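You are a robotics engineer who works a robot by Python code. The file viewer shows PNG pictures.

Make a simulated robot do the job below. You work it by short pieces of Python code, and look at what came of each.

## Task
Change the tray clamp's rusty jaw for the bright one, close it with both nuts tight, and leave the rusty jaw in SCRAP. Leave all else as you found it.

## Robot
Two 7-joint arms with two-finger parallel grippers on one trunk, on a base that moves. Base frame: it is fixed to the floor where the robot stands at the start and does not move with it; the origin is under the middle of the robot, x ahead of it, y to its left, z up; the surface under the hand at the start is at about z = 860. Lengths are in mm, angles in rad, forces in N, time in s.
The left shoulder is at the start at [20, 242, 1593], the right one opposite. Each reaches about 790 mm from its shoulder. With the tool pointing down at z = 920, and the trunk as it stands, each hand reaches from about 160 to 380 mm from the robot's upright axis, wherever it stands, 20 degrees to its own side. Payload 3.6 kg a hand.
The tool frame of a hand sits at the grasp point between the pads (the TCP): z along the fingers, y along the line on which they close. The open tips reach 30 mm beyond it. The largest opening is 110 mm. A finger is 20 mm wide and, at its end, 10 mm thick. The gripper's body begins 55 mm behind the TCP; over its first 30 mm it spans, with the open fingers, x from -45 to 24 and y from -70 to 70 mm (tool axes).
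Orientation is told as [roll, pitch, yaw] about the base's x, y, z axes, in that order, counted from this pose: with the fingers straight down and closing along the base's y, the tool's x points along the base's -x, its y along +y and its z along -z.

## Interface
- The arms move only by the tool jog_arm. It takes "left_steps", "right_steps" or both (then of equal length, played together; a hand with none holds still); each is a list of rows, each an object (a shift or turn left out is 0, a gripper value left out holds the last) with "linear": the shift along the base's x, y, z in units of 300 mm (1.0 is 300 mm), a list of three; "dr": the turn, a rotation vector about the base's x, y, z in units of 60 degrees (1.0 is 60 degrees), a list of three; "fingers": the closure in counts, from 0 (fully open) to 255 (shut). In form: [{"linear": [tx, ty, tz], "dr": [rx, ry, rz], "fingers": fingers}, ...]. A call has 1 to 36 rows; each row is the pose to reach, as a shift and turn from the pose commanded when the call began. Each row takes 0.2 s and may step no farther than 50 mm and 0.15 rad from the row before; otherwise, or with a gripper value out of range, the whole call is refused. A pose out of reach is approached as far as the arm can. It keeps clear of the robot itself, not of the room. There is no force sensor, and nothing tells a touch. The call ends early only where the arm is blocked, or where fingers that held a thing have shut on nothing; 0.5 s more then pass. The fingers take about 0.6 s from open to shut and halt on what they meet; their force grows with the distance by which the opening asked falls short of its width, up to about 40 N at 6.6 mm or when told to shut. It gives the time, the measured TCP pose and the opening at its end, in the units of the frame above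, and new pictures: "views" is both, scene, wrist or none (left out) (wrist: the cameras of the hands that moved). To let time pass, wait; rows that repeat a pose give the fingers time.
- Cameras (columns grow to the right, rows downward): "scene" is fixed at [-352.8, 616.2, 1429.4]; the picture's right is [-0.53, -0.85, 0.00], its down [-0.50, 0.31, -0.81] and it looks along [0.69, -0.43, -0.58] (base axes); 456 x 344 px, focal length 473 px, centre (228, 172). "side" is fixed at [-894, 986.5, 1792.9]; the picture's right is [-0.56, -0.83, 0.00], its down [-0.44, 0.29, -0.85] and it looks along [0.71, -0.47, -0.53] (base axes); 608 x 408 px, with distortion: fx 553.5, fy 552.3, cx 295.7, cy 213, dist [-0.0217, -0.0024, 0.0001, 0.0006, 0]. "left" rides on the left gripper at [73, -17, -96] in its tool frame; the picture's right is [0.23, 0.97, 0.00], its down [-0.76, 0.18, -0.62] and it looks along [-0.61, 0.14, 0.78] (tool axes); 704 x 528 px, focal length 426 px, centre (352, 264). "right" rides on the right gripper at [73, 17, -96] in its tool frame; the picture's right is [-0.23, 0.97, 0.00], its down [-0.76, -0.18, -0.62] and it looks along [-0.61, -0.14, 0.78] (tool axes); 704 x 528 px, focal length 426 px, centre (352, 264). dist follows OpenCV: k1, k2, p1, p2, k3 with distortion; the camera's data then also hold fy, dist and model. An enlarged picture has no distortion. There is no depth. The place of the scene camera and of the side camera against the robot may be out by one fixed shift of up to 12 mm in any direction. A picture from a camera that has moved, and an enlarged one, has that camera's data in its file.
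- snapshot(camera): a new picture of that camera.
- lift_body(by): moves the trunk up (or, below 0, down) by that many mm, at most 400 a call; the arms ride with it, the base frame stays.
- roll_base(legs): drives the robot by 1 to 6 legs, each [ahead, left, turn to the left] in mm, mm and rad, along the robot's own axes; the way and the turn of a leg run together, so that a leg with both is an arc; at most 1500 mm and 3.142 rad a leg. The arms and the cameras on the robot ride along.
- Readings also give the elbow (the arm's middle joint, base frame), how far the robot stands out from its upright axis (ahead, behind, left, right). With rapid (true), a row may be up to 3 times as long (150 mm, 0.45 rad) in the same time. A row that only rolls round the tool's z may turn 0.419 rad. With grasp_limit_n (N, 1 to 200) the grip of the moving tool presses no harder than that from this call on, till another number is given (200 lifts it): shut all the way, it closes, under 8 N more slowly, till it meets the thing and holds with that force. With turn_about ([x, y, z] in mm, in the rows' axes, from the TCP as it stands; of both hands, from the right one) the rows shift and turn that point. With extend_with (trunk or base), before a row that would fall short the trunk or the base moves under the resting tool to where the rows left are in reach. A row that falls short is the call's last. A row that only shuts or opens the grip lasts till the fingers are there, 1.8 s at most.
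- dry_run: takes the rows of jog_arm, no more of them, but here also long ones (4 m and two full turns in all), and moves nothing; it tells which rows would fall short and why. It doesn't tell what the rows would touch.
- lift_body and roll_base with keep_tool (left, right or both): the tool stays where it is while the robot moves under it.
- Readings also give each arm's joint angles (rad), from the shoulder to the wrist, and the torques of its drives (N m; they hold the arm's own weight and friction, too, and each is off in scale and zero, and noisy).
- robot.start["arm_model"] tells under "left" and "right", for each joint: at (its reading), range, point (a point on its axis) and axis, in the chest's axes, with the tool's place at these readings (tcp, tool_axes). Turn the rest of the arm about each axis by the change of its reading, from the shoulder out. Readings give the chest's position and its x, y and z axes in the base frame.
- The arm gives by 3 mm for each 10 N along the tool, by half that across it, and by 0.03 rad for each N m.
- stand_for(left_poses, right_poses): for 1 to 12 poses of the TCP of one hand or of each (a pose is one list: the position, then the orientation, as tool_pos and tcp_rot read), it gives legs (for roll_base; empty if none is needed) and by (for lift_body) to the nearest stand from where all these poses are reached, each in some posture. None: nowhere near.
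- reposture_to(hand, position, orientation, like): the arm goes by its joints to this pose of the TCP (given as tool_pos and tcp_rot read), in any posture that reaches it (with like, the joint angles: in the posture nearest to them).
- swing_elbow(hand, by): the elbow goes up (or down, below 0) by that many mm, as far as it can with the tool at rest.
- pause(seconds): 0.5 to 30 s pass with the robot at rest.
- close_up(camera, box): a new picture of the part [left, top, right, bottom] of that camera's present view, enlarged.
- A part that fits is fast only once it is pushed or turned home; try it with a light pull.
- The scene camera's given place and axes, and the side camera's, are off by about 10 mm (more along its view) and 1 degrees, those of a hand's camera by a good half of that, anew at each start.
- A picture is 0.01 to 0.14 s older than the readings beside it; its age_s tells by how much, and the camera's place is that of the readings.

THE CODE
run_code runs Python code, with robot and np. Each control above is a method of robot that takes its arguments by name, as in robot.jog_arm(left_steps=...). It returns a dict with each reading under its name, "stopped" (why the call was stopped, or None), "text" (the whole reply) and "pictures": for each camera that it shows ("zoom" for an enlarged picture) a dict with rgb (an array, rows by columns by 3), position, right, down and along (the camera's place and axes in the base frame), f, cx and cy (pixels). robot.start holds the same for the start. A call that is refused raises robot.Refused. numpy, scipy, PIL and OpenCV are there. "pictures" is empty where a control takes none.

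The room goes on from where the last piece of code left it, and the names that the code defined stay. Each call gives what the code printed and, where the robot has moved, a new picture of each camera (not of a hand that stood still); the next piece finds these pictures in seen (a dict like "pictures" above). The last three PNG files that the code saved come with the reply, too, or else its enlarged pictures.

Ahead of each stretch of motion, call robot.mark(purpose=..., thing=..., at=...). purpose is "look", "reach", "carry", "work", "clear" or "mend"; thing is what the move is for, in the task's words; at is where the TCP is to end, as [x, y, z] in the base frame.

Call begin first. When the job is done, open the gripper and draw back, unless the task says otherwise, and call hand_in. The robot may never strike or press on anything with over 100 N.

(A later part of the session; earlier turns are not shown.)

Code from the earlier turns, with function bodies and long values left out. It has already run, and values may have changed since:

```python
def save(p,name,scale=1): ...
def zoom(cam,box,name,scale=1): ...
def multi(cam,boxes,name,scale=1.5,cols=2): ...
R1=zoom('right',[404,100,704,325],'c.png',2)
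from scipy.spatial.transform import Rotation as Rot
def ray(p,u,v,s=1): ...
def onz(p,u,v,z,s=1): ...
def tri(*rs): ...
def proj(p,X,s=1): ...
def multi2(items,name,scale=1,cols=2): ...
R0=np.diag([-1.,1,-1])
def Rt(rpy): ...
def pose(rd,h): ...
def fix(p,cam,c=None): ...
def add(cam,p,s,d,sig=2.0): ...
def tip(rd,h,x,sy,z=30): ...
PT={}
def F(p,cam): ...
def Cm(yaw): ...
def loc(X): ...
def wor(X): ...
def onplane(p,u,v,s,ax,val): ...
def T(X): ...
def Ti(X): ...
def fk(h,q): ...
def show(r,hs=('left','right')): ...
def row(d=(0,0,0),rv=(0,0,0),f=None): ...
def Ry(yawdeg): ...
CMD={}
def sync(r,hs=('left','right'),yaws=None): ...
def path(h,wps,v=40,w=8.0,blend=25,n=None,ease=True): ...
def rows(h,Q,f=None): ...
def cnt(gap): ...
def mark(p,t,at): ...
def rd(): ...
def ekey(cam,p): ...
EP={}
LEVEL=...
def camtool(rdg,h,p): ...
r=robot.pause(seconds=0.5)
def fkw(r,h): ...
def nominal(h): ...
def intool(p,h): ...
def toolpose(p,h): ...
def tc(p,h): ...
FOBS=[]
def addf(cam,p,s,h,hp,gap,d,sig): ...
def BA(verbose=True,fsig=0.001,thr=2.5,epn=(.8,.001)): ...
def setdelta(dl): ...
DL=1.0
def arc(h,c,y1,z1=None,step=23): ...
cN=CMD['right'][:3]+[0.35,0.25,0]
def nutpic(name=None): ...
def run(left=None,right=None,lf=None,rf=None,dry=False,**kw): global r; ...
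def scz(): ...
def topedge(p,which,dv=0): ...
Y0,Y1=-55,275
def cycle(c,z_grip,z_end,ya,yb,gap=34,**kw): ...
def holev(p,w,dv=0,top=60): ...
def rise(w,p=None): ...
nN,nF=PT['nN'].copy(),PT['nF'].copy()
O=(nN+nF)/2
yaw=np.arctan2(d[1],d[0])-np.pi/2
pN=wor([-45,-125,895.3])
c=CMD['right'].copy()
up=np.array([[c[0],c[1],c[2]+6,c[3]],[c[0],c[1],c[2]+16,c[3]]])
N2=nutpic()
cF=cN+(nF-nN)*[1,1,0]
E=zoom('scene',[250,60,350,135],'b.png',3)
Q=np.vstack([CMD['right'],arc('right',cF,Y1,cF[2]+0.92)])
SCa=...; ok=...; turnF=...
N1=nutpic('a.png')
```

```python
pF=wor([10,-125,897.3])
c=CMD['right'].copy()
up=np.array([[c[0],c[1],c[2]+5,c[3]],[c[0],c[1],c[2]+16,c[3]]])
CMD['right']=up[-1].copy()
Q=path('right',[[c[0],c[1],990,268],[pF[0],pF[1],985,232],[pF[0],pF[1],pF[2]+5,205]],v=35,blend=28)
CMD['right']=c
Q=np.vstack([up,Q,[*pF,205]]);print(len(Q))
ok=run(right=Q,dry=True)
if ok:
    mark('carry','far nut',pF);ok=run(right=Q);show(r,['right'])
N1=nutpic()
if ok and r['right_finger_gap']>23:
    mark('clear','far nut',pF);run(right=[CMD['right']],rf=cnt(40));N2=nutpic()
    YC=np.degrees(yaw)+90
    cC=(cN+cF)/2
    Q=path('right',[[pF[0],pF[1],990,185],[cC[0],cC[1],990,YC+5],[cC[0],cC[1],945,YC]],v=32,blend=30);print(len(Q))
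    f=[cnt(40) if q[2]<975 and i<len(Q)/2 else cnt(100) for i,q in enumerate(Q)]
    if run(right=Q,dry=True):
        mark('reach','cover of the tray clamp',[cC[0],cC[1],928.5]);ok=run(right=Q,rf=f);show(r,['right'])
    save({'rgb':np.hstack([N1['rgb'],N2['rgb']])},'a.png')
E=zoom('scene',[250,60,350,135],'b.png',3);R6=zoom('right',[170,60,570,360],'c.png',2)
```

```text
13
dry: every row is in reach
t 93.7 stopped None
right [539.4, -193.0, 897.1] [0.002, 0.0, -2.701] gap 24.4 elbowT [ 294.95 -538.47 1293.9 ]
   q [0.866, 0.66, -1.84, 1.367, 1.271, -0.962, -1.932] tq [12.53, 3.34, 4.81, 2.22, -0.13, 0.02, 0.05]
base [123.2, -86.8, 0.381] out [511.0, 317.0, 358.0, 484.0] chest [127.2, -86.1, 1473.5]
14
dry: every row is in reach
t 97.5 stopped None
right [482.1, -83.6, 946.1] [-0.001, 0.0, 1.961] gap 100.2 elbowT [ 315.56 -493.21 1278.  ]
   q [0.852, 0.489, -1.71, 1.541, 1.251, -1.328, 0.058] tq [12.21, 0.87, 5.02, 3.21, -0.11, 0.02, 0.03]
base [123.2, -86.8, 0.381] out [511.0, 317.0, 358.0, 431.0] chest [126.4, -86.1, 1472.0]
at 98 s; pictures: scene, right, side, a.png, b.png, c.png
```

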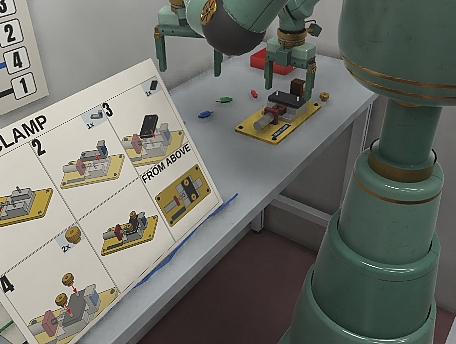

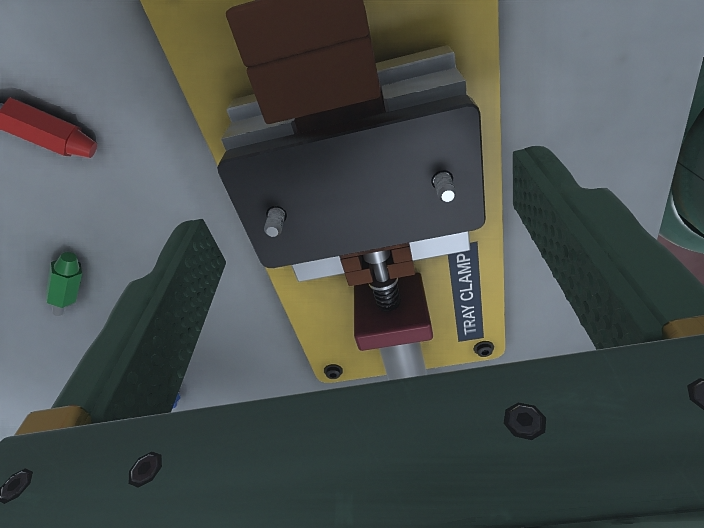

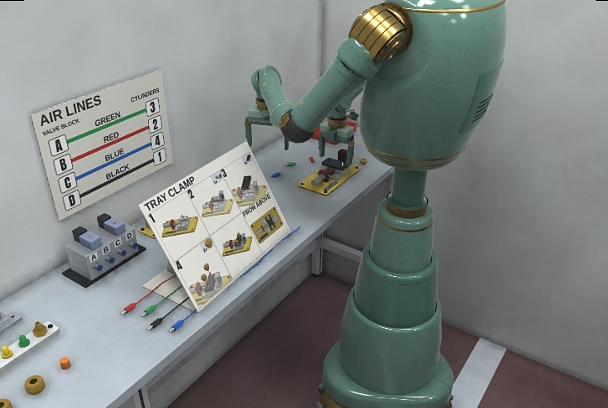

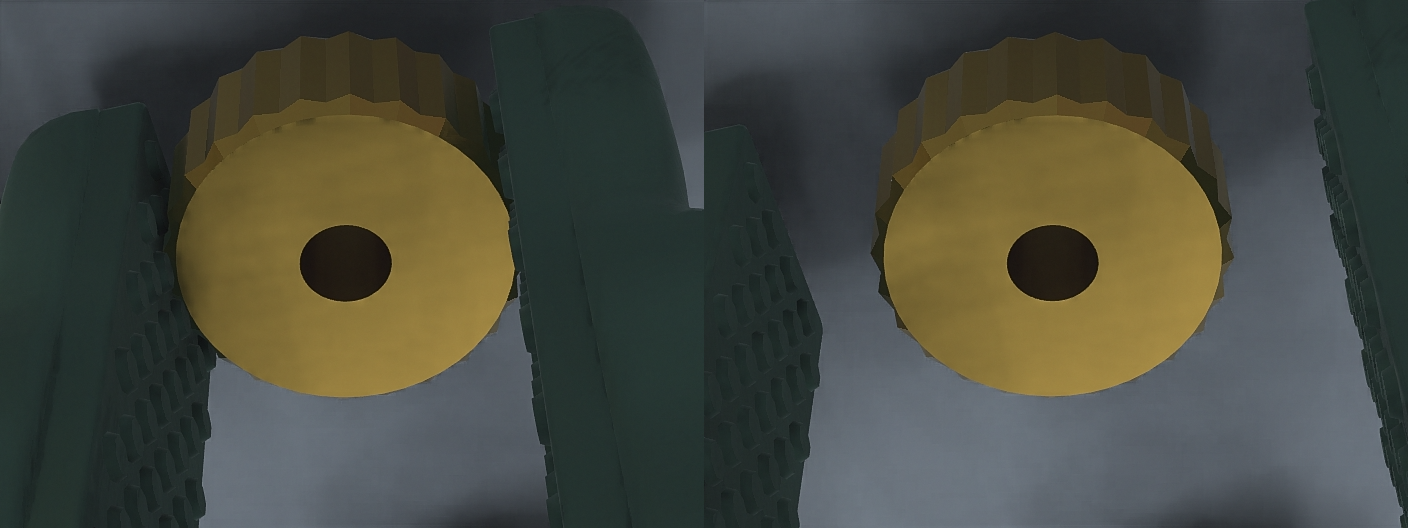

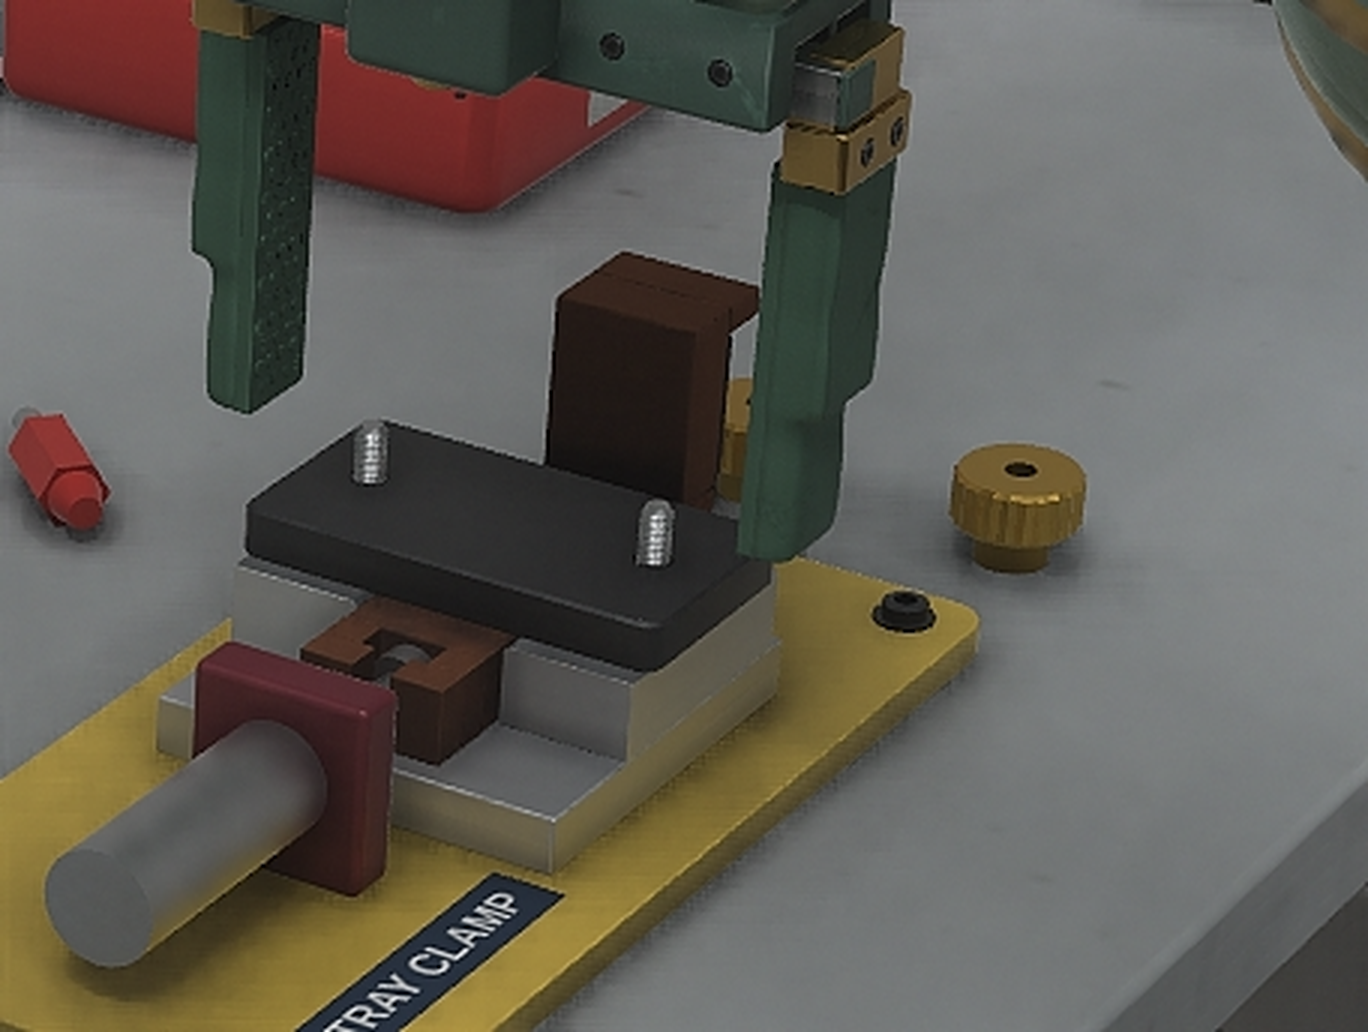

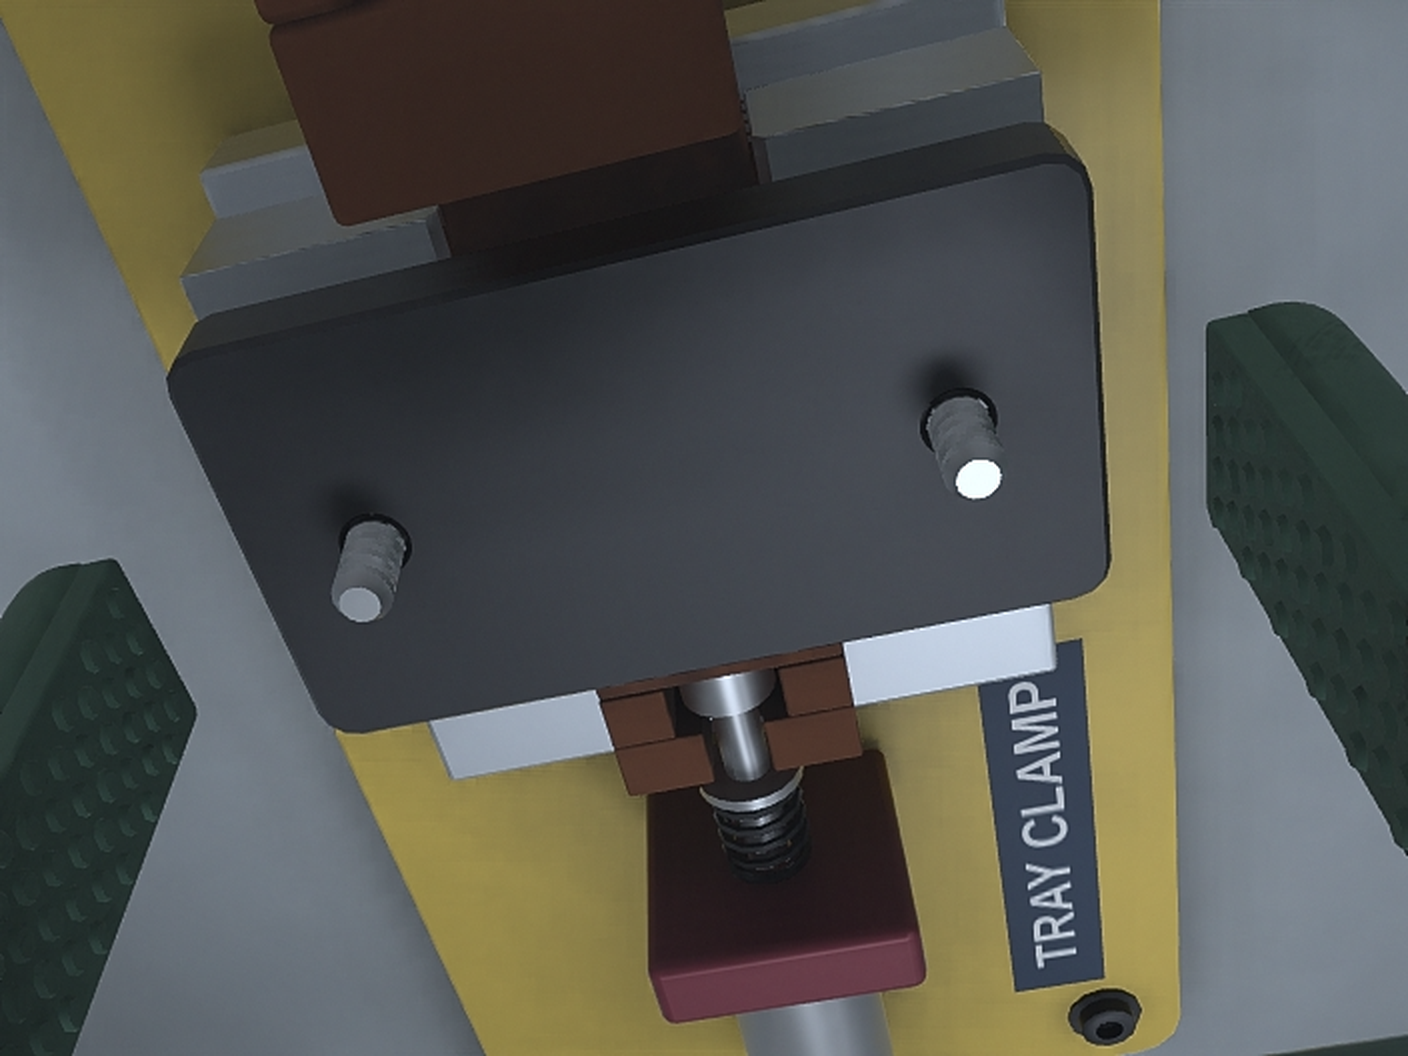

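```python
add('right',R6,2,dict(TN=(978.5,478.5),TF=(360,603.5),S1=(1109,1029),LB=(1082,639),LC=(1016,992),LD=(1104,977),B1=(1057,668),B3=(452,779),B4=(201,174),G2=(181,277),G4=(1041,73),K1=(629,796),K2=(862,755),J1=(339,227),J4=(744,129)))
add('scene',E,3,dict(TN=(657,504),TF=(373,425),K2=(442,691),G4=(778,573)))
add('right',R1,2,dict(G4=(483,502)))
LEVEL[4]+=['G4'];LEVEL+=[['TN','TF'],['K1','K2']]
def addf(cam,p,s,h,hp,gap,d,sig):
    FOBS.append((cam,{k:v for k,v in p.items() if k!='rgb'},s,h,{k:v for k,v in hp.items() if k!='rgb'},np.array([[x,sy*(gap/2+DL),30] for (x,sy) in d]),np.array(list(d.values())),sig))
addf('scene',E,3,'right',R6,100.2,{(-10,-1):(249,414),(10,-1):(303,378),(-10,1):(738,554)},3)
addf('right',R6,2,'right',R6,100.2,{(10,-1):(113,557),(-10,-1):(198,714),(10,1):(1206,323)},4)
BA(verbose=['TN','TF','nN','nF','G1','G2','G3','G4','G5','G6','K1','K2','J1','J2','J3','J4','B1','LA'])
P_,R_=EP[ekey('right',R6)];print('tcp',P_,loc(P_),'cmd',CMD['right'],Rot.from_matrix(R_@R0).as_euler('xyz',degrees=True))
def wcam(p,h,TP):
    q=tc(p,h);P,R=TP;q['position']=P+R@q['position']
    for k in('right','down','along'): q[k]=R@q[k]
    return q
r6=wcam(R6,'right',(P_,R_))
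print('cover',[loc(onz(r6,u,v,905,2)) for u,v in [(200,454),(300,670),(1096,260),(1107,520),(500,710),(950,622)]])
print('holes',[loc(onz(r6,u,v,905.7,2)) for u,v in [(919,425),(998,418),(340,545),(412,547)]])
```

```text
scene [ -1.17   2.44 -14.99] [ 0.95 -0.06  0.33] sd [2.08 1.83 2.61] [0.1  0.1  0.08]
side [  4.6    9.1  -15.88] [-0.26 -0.55 -0.43] sd [4.14 3.86 5.2 ] [0.12 0.12 0.12]
left [ -0.96   5.23 -11.18] [-0.51 -0.26 -0.01] sd [0.44 0.44 0.5 ] [0.12 0.12 0.1 ]
right [-1.6  -2.4   2.37] [ 0.13 -0.    0.31] sd [0.28 0.23 0.31] [0.08 0.1  0.09]
B1 [423.45 -48.94 879.19] loc [-41.7   53.55 879.19]
G1 [510.7  -41.19 895.67] loc [ 41.96  27.61 895.67]
G2 [531.73 -92.63 895.64] loc [ 41.91 -27.96 895.64]
G3 [433.02 -72.8  895.67] loc [-41.89  27.84 895.67]
G4 [ 453.94 -124.27  895.61] loc [-42.07 -27.73 895.61]
G5 [457.12 -62.69 895.65] loc [-15.76  28.04 895.65]
G6 [485.72 -51.04 895.64] loc [ 15.12  27.98 895.64]
J1 [ 511.34 -114.35  931.42] loc [ 14.8  -40.32 931.42]
J2 [ 521.02 -138.06  931.41] loc [ 14.76 -65.93 931.41]
J3 [ 493.91 -149.01  931.44] loc [-14.48 -65.78 931.44]
J4 [ 483.92 -125.45  931.45] loc [-14.78 -40.18 931.45]
K1 [477.53 -31.66 894.94] loc [ 14.89  49.01 894.94]
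K2 [450.03 -42.76 894.96] loc [-14.76  49.17 894.96]
LA [429.79 -41.15 867.83] loc [-32.88  58.35 867.83]
TF [510.24 -71.13 916.64] loc [ 30.18   0.08 916.64]
TN [454.51 -93.9  916.67] loc [-30.03   0.16 916.67]
nF [510.24 -71.23 924.74] loc [ 30.15  -0.01 924.74]
nN [454.64 -94.13 924.72] loc [-29.99  -0.11 924.72]
rms 0.5301194105562814
tcp [482.69 -82.88 946.13] [  0.23  -0.33 946.13] cmd [482.71 -82.37 945.   112.3 ] [ -0.1    0.17 112.28]
cover [array([ 43.94, -13.58, 905.  ]), array([ 44.1 ,  13.96, 905.  ]), array([-44.09, -13.08, 905.  ]), array([-43.87,  15.16, 905.  ]), array([ 24.14,  24.51, 905.  ]), array([-26.76,  24.2 , 905.  ])]
holes [array([-26.25,  -0.52, 905.7 ]), array([-33.85,   0.51, 905.7 ]), array([ 33.82,  -0.7 , 905.7 ]), array([ 26.64,   1.26, 905.7 ])]
at 98 s; pictures: none, as the robot has not moved
```

```python
gC=np.array([cC[0]-0.25,cC[1],927.3,YC])
mark('reach','cover of the tray clamp',gC)
ok=run(right=[gC+[0,0,6,0],gC,gC],rf=[cnt(100),cnt(100),255]);show(r,['right'])
def covpic(): return robot.close_up(camera='right',box=[170,90,570,390])['pictures']['zoom']
C0=covpic();CS0=scz()
if ok and 83<r['right_finger_gap']<89:
    mark('carry','cover of the tray clamp',gC+[0,0,26,0])
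    ok=run(right=[gC+[0,0,z,0] for z in (4,12,21,26)]);show(r,['right'])
C1=covpic();CS1=scz()
save({'rgb':np.hstack([C0['rgb'],C1['rgb']])},'a.png');save({'rgb':np.hstack([CS0['rgb'],CS1['rgb']])},'b.png',1.7)
```

```text
t 99.6 stopped None
right [482.2, -82.8, 927.5] [-0.001, -0.002, 1.963] gap 87.7 elbowT [ 310.97 -485.17 1271.3 ]
   q [0.824, 0.463, -1.712, 1.471, 1.225, -1.281, 0.016] tq [12.27, 0.49, 5.09, 2.71, -0.12, -0.01, -0.01]
base [123.2, -86.8, 0.381] out [511.0, 317.0, 358.0, 425.0] chest [126.3, -86.0, 1472.0]
t 100.9 stopped None
right [481.5, -83.2, 954.3] [-0.001, -0.002, 1.961] gap 87.7 elbowT [ 317.9  -495.14 1281.8 ]
   q [0.874, 0.499, -1.726, 1.573, 1.265, -1.337, 0.077] tq [13.3, 0.52, 5.52, 3.42, 0.08, -0.05, -0.01]
base [123.2, -86.8, 0.381] out [511.0, 317.0, 358.0, 435.0] chest [127.7, -87.0, 1473.1]
at 101 s; pictures: scene, right, side, a.png, b.png
```

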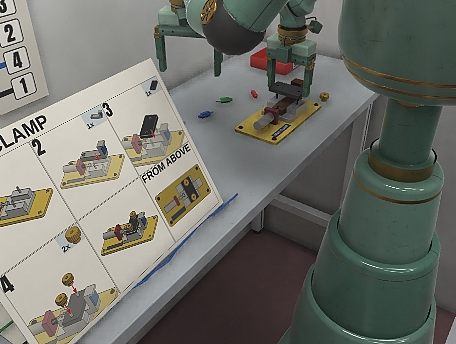

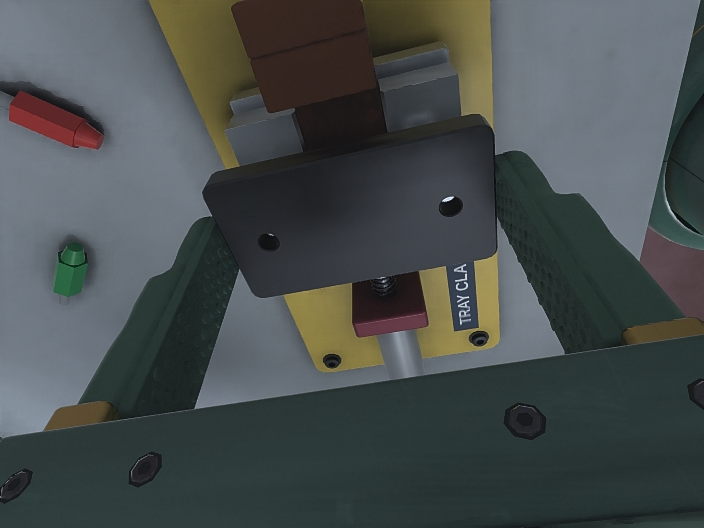

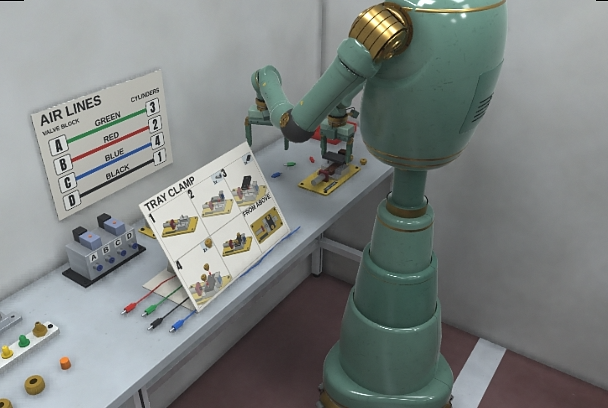

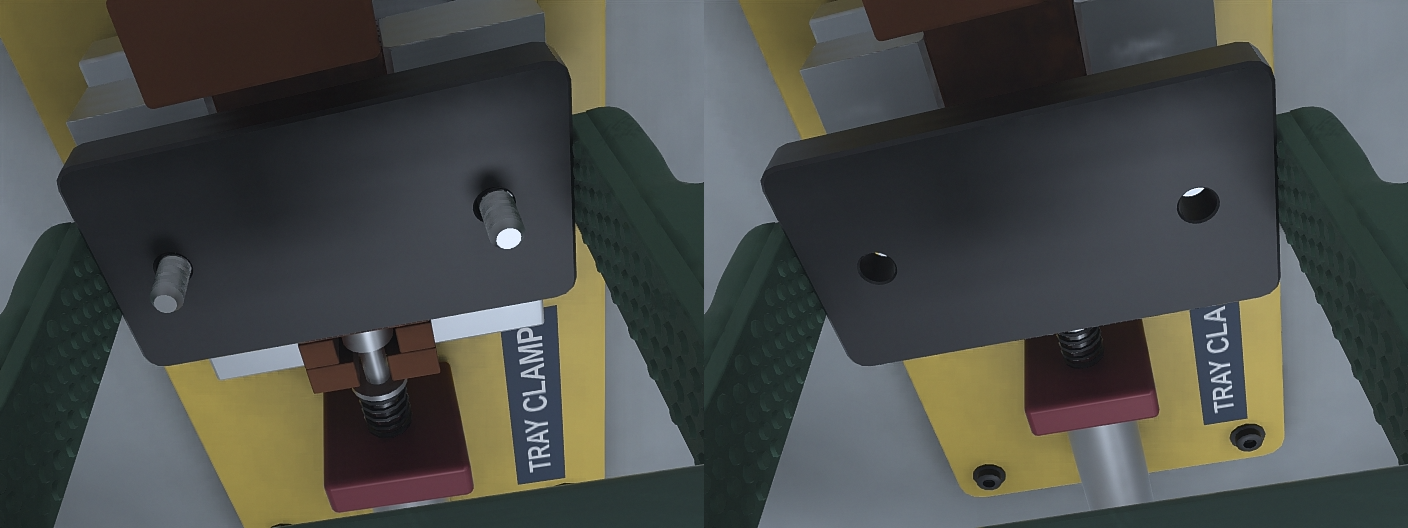

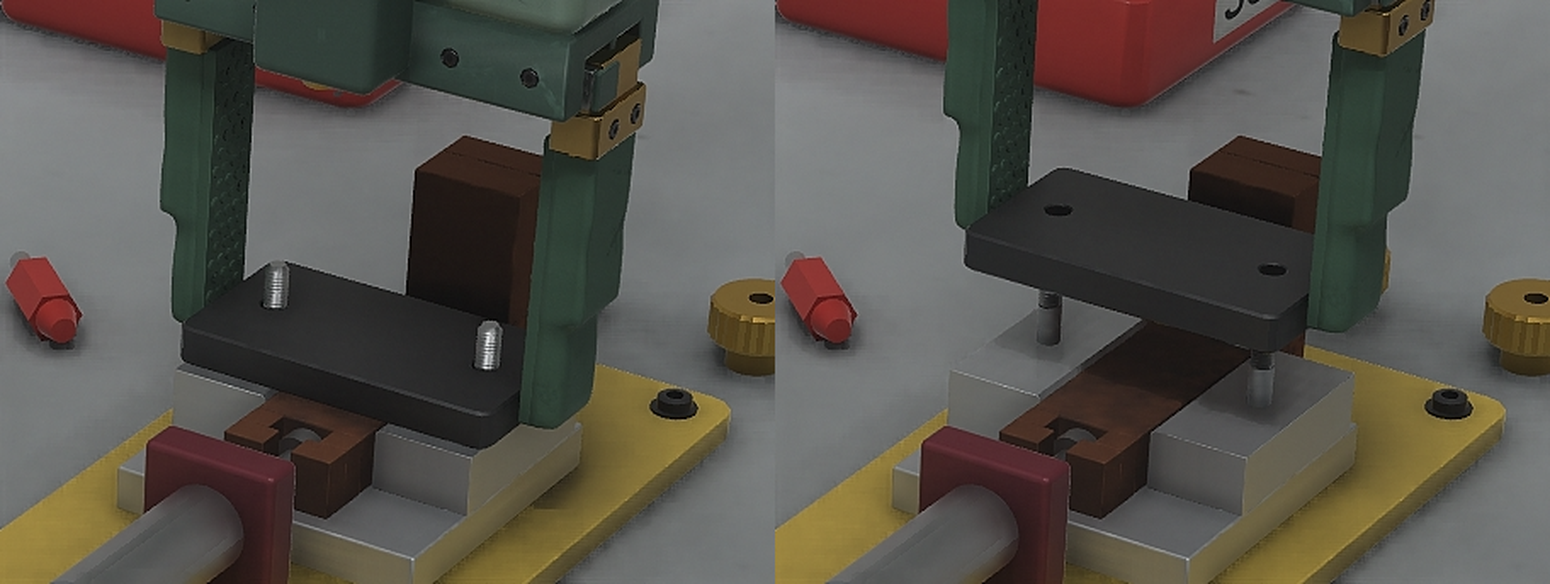

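```python
m56=(PT['N5']+PT['N6'])/2;m34=(PT['N3']+PT['N4'])/2;m78=(PT['N7']+PT['N8'])/2
ax=(m34-m78)[:2];print(np.linalg.norm((m34-m56)[:2]));ax/=np.linalg.norm(ax);yB=np.degrees(np.arctan2(ax[1],ax[0]))-180
gB=np.r_[m56[:2]-7.5*ax,m56[2],yB];print(gB,T(gB[:3]),CMD['left'],r['left_tool_pos'])
CMD['left'][:3]=[491.3,183.8,1061.0]
pC=np.r_[wor([105,-145,892.6]),YC];c=CMD['right'].copy()
QR=path('right',[[c[0],c[1],995,YC],[pC[0],pC[1],975,YC],pC+[0,0,5,0]],v=35,blend=28);QR=np.vstack([QR,pC])
QL=path('left',[[gB[0],gB[1],990,yB],[gB[0],gB[1],960,yB]],n=len(QR));print(len(QR),len(QL))
if run(QL,QR,dry=True):
    mark('carry','cover of the tray clamp',pC);ok=run(QL,QR,lf=cnt(50));show(r)
C2=covpic();save(C2,'a.png');L7=zoom('left',[200,40,500,265],'b.png',2);zoom('side',[200,70,360,177],'c.png',2)
```

```text
89.0935836069338
[497.29 220.68 911.85 -38.77] [543.83  15.5  911.85] [ 492.39  182.76 1060.    -45.  ] [492.0, 183.9, 1060.4]
10 10
dry: every row is in reach
t 103.2 stopped None
left [498.4, 220.7, 959.6] [-0.002, 0.002, -0.677] gap 49.7 elbowT [ 294.13  143.21 1227.3 ]
   q [0.595, 0.164, -0.761, 1.012, 1.018, -1.676, -0.031] tq [15.4, -0.04, 1.66, 4.94, -0.27, -0.12, 0.05]
right [632.7, -178.1, 893.2] [-0.001, -0.002, 1.963] gap 87.7 elbowT [ 315.56 -486.62 1274.6 ]
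   q [0.82, 0.468, -1.559, 0.857, 1.496, -1.037, -0.792] tq [14.96, 3.05, 3.85, 1.45, -0.12, 0.03, 0.04]
base [123.2, -86.8, 0.381] out [523.0, 317.0, 350.0, 418.0] chest [127.9, -87.0, 1473.1]
at 103 s; pictures: scene, right, left, side, a.png, b.png, c.png
```

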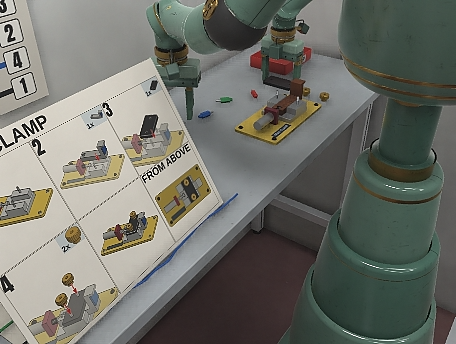

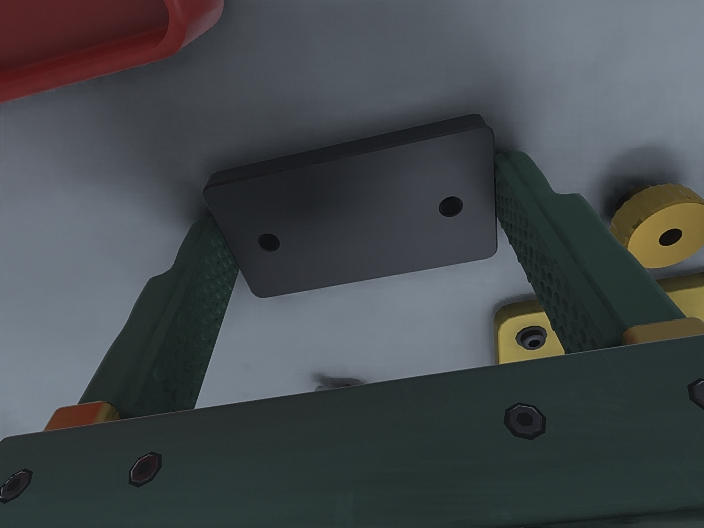

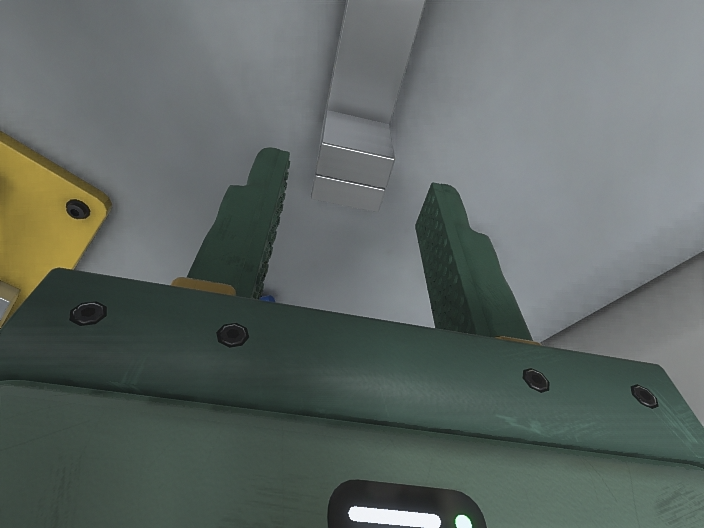

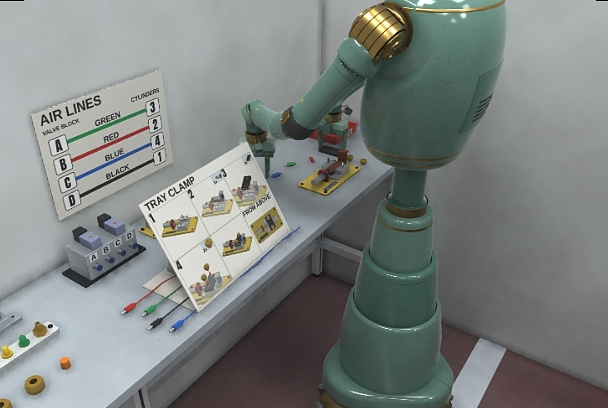

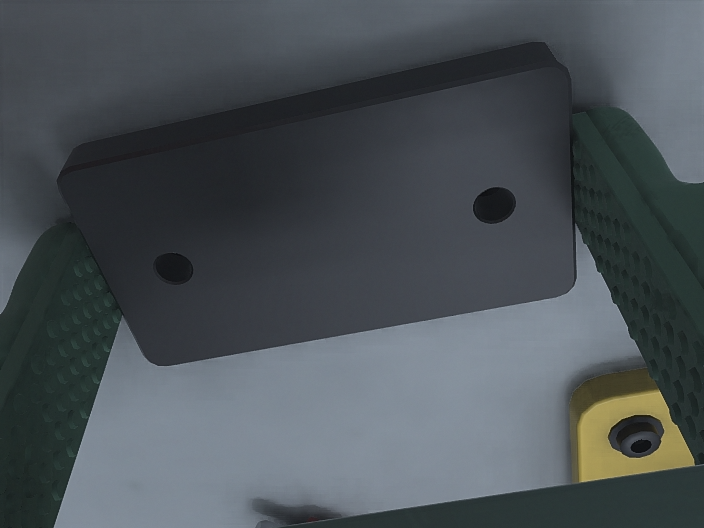

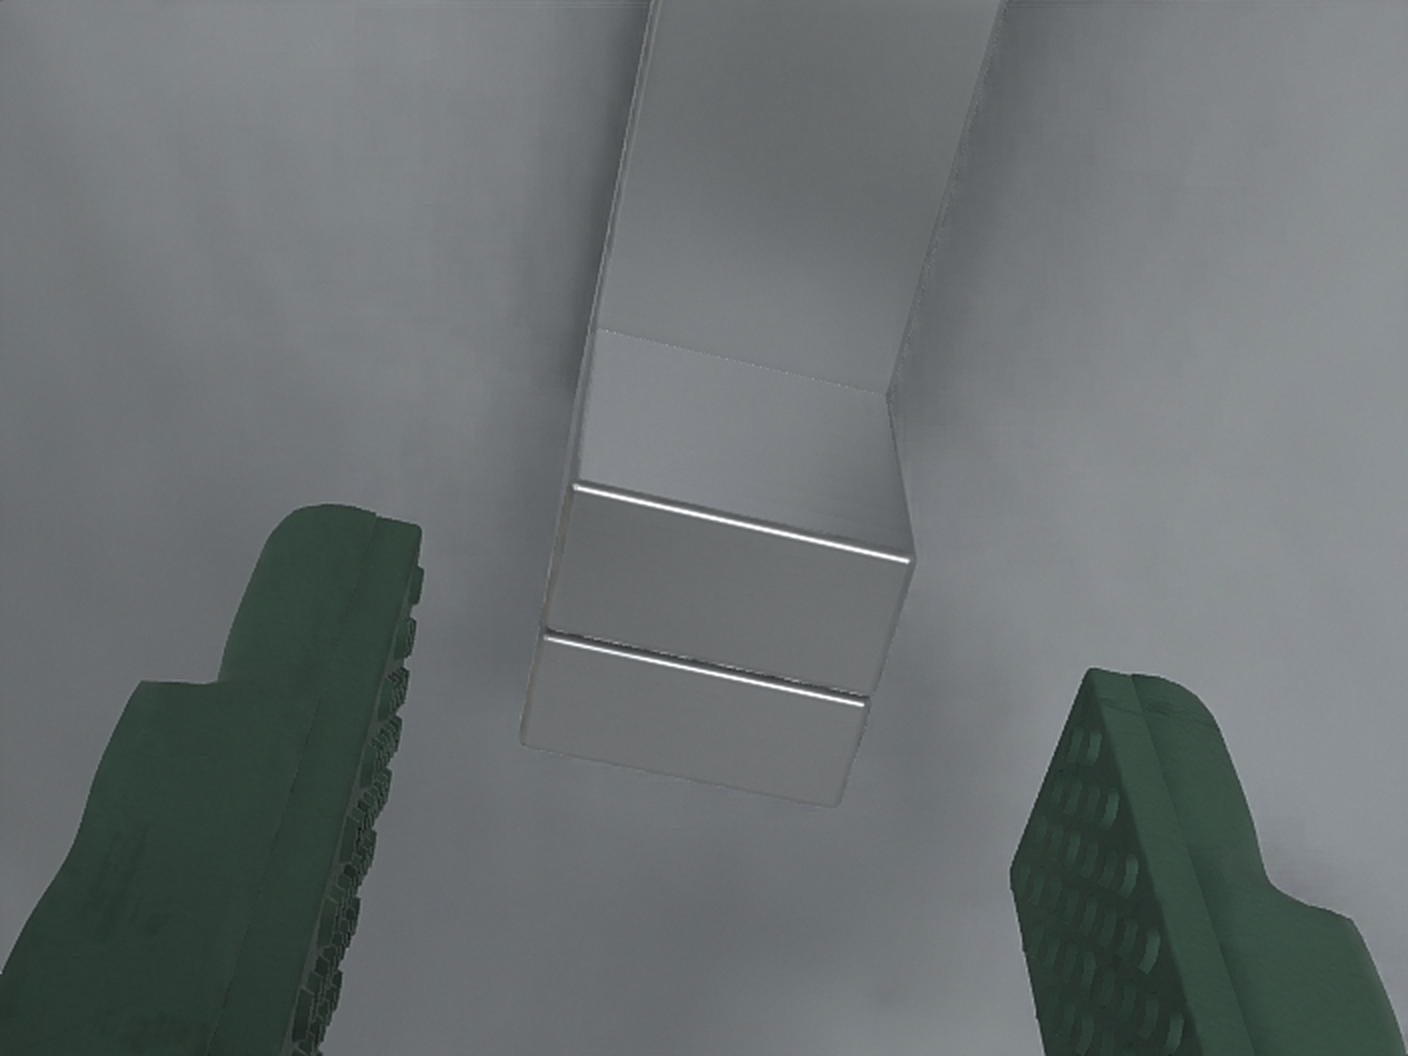

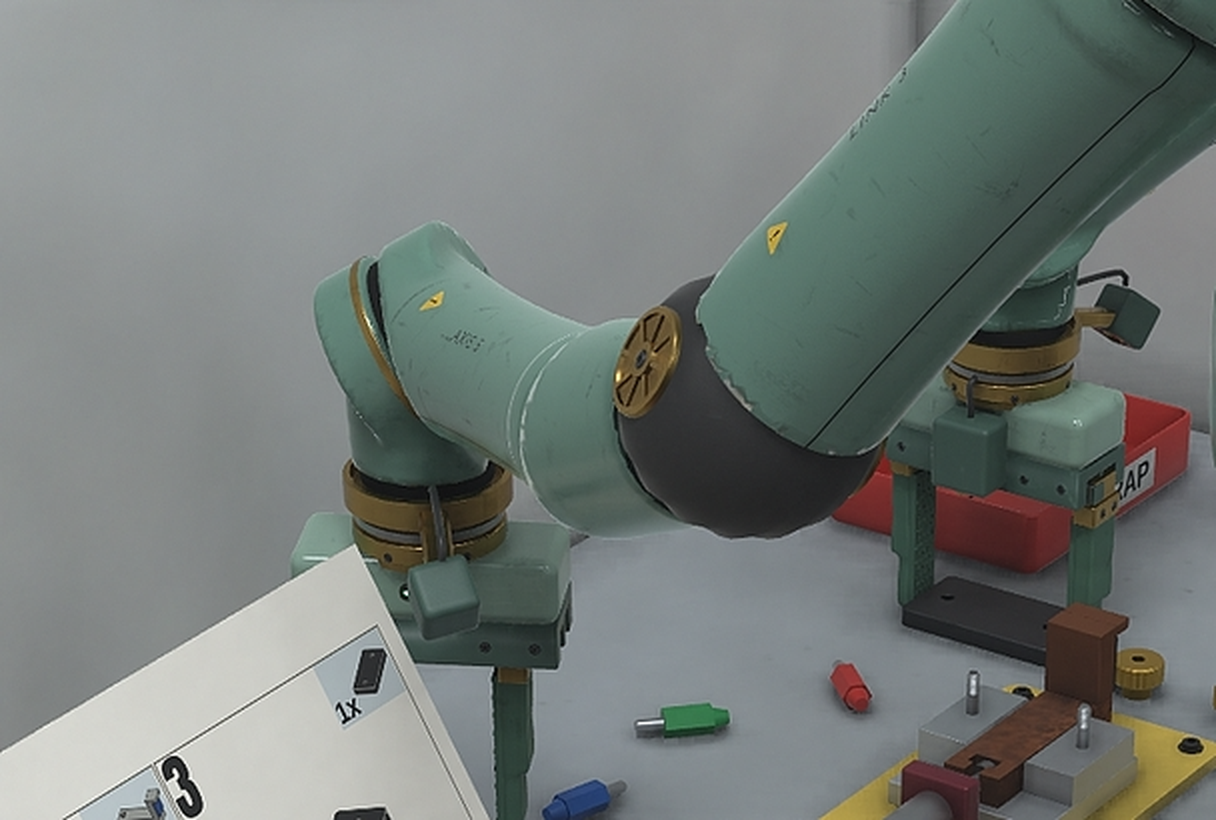

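```python
add('left',L7,2,dict(N5=(573,484),N6=(916,560),N7=(839,809),N8=(519,744)))
add('left',dict(seen['left']),1,dict(S2=(76.5,211.3)),0.8)
addf('left',L7,2,'left',L7,49.7,{(10,-1):(423,526),(10,1):(1088,667),(-10,1):(1009,879)},4)
BA(verbose=['N3','N4','N5','N6','N7','N8','N1','J1','G1'])
P_,R_=EP[ekey('left',L7)];print('tcp',P_,'cmd',CMD['left'],Rot.from_matrix(R_@R0).as_euler('xyz',degrees=True))
for n in ('N3','N4','N5','N6','N7','N8'): print(n,(PT[n]-P_)@R_)
JS0=robot.close_up(camera='scene',box=[250,70,326,127])['pictures']['zoom'];JD0=robot.close_up(camera='side',box=[285,135,386,203])['pictures']['zoom']
m56=(PT['N5']+PT['N6'])/2;off=m56[:2]-7.5*ax-P_[:2];print('off',off)
gL=CMD['left']+[off[0],off[1],m56[2]-3-P_[2],0]
gR=np.r_[wor([0,-47.7,927]),YC]
mark('clear','cover of the tray clamp',pC)
run(right=[CMD['right']],rf=cnt(100));C3=covpic()
QR=path('right',[[pC[0],pC[1],990,YC],[gR[0],gR[1],990,YC],gR],v=35,blend=22)
QL=path('left',[gL],n=len(QR));print(len(QR))
f=[cnt(100) if q[2]<935 and i<len(QR)/2 else cnt(50) for i,q in enumerate(QR)]
if np.linalg.norm(off)<4 and run(QL,QR,dry=True):
    mark('reach','rusty jaw (left hand: bright jaw)',gR);ok=run(QL,QR,rf=f);show(r)
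save(C3,'a.png');L8=zoom('left',[200,120,500,345],'b.png',2);R7=zoom('right',[200,150,540,405],'c.png',2)
```

```text
scene [ -0.57   2.32 -15.14] [ 0.95 -0.09  0.32] sd [2.01 1.81 2.53] [0.1  0.1  0.08]
side [  5.53   8.9  -15.94] [-0.27 -0.57 -0.44] sd [4.07 3.85 5.08] [0.12 0.12 0.12]
left [ -1.     4.94 -11.33] [-0.56 -0.22 -0.02] sd [0.37 0.36 0.45] [0.11 0.11 0.09]
right [-1.64 -2.4   2.36] [0.13 0.01 0.3 ] sd [0.28 0.23 0.3 ] [0.08 0.09 0.08]
G1 [510.6  -41.14 895.76] loc [ 41.89  27.7  895.76]
J1 [ 511.27 -114.29  931.49] loc [ 14.76 -40.24 931.49]
N1 [492.71 205.71 860.53] loc [119.   262.87 860.53]
N3 [412.45 269.57 876.26] loc [ 68.97 352.41 876.26]
N4 [430.95 292.67 876.26] loc [ 94.86 366.76 876.26]
N5 [481.94 213.89 912.48] loc [112.14 274.53 912.48]
N6 [500.19 236.66 912.48] loc [137.67 288.67 912.48]
N7 [519.93 220.98 912.45] loc [149.98 266.67 912.45]
N8 [501.32 198.09 912.5 ] loc [124.08 252.55 912.5 ]
rms 0.5338763437689104
tcp [497.41 221.12 960.75] cmd [497.29 220.68 960.   -38.77] [ -0.12   0.13 -38.84]
N3 [ 96.37 -15.37  84.73]
N4 [96.45 14.23 84.67]
N5 [  7.41 -15.23  48.33]
N6 [ 7.47 13.95 48.27]
N7 [-17.74  14.12  48.24]
N8 [-17.6  -15.39  48.25]
off [-0.49 -0.54]
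10
dry: every row is in reach
t 106.4 stopped None
left [496.9, 219.4, 909.3] [-0.002, 0.0, -0.677] gap 49.7 elbowT [ 302.79  113.72 1232.6 ]
   q [0.637, 0.079, -0.803, 0.705, 0.927, -1.4, -0.208] tq [15.55, -0.63, 1.12, 4.32, -0.22, -0.14, 0.0]
right [499.4, -126.4, 926.5] [-0.001, 0.0, 1.963] gap 50.7 elbowT [ 300.92 -515.74 1276.9 ]
   q [0.819, 0.579, -1.707, 1.513, 1.216, -1.225, -0.068] tq [12.23, 2.14, 5.42, 2.58, -0.1, -0.02, 0.07]
base [123.2, -86.8, 0.381] out [522.0, 317.0, 322.0, 458.0] chest [127.7, -86.9, 1472.9]
at 106 s; pictures: scene, right, left, side, a.png, b.png, c.png
```

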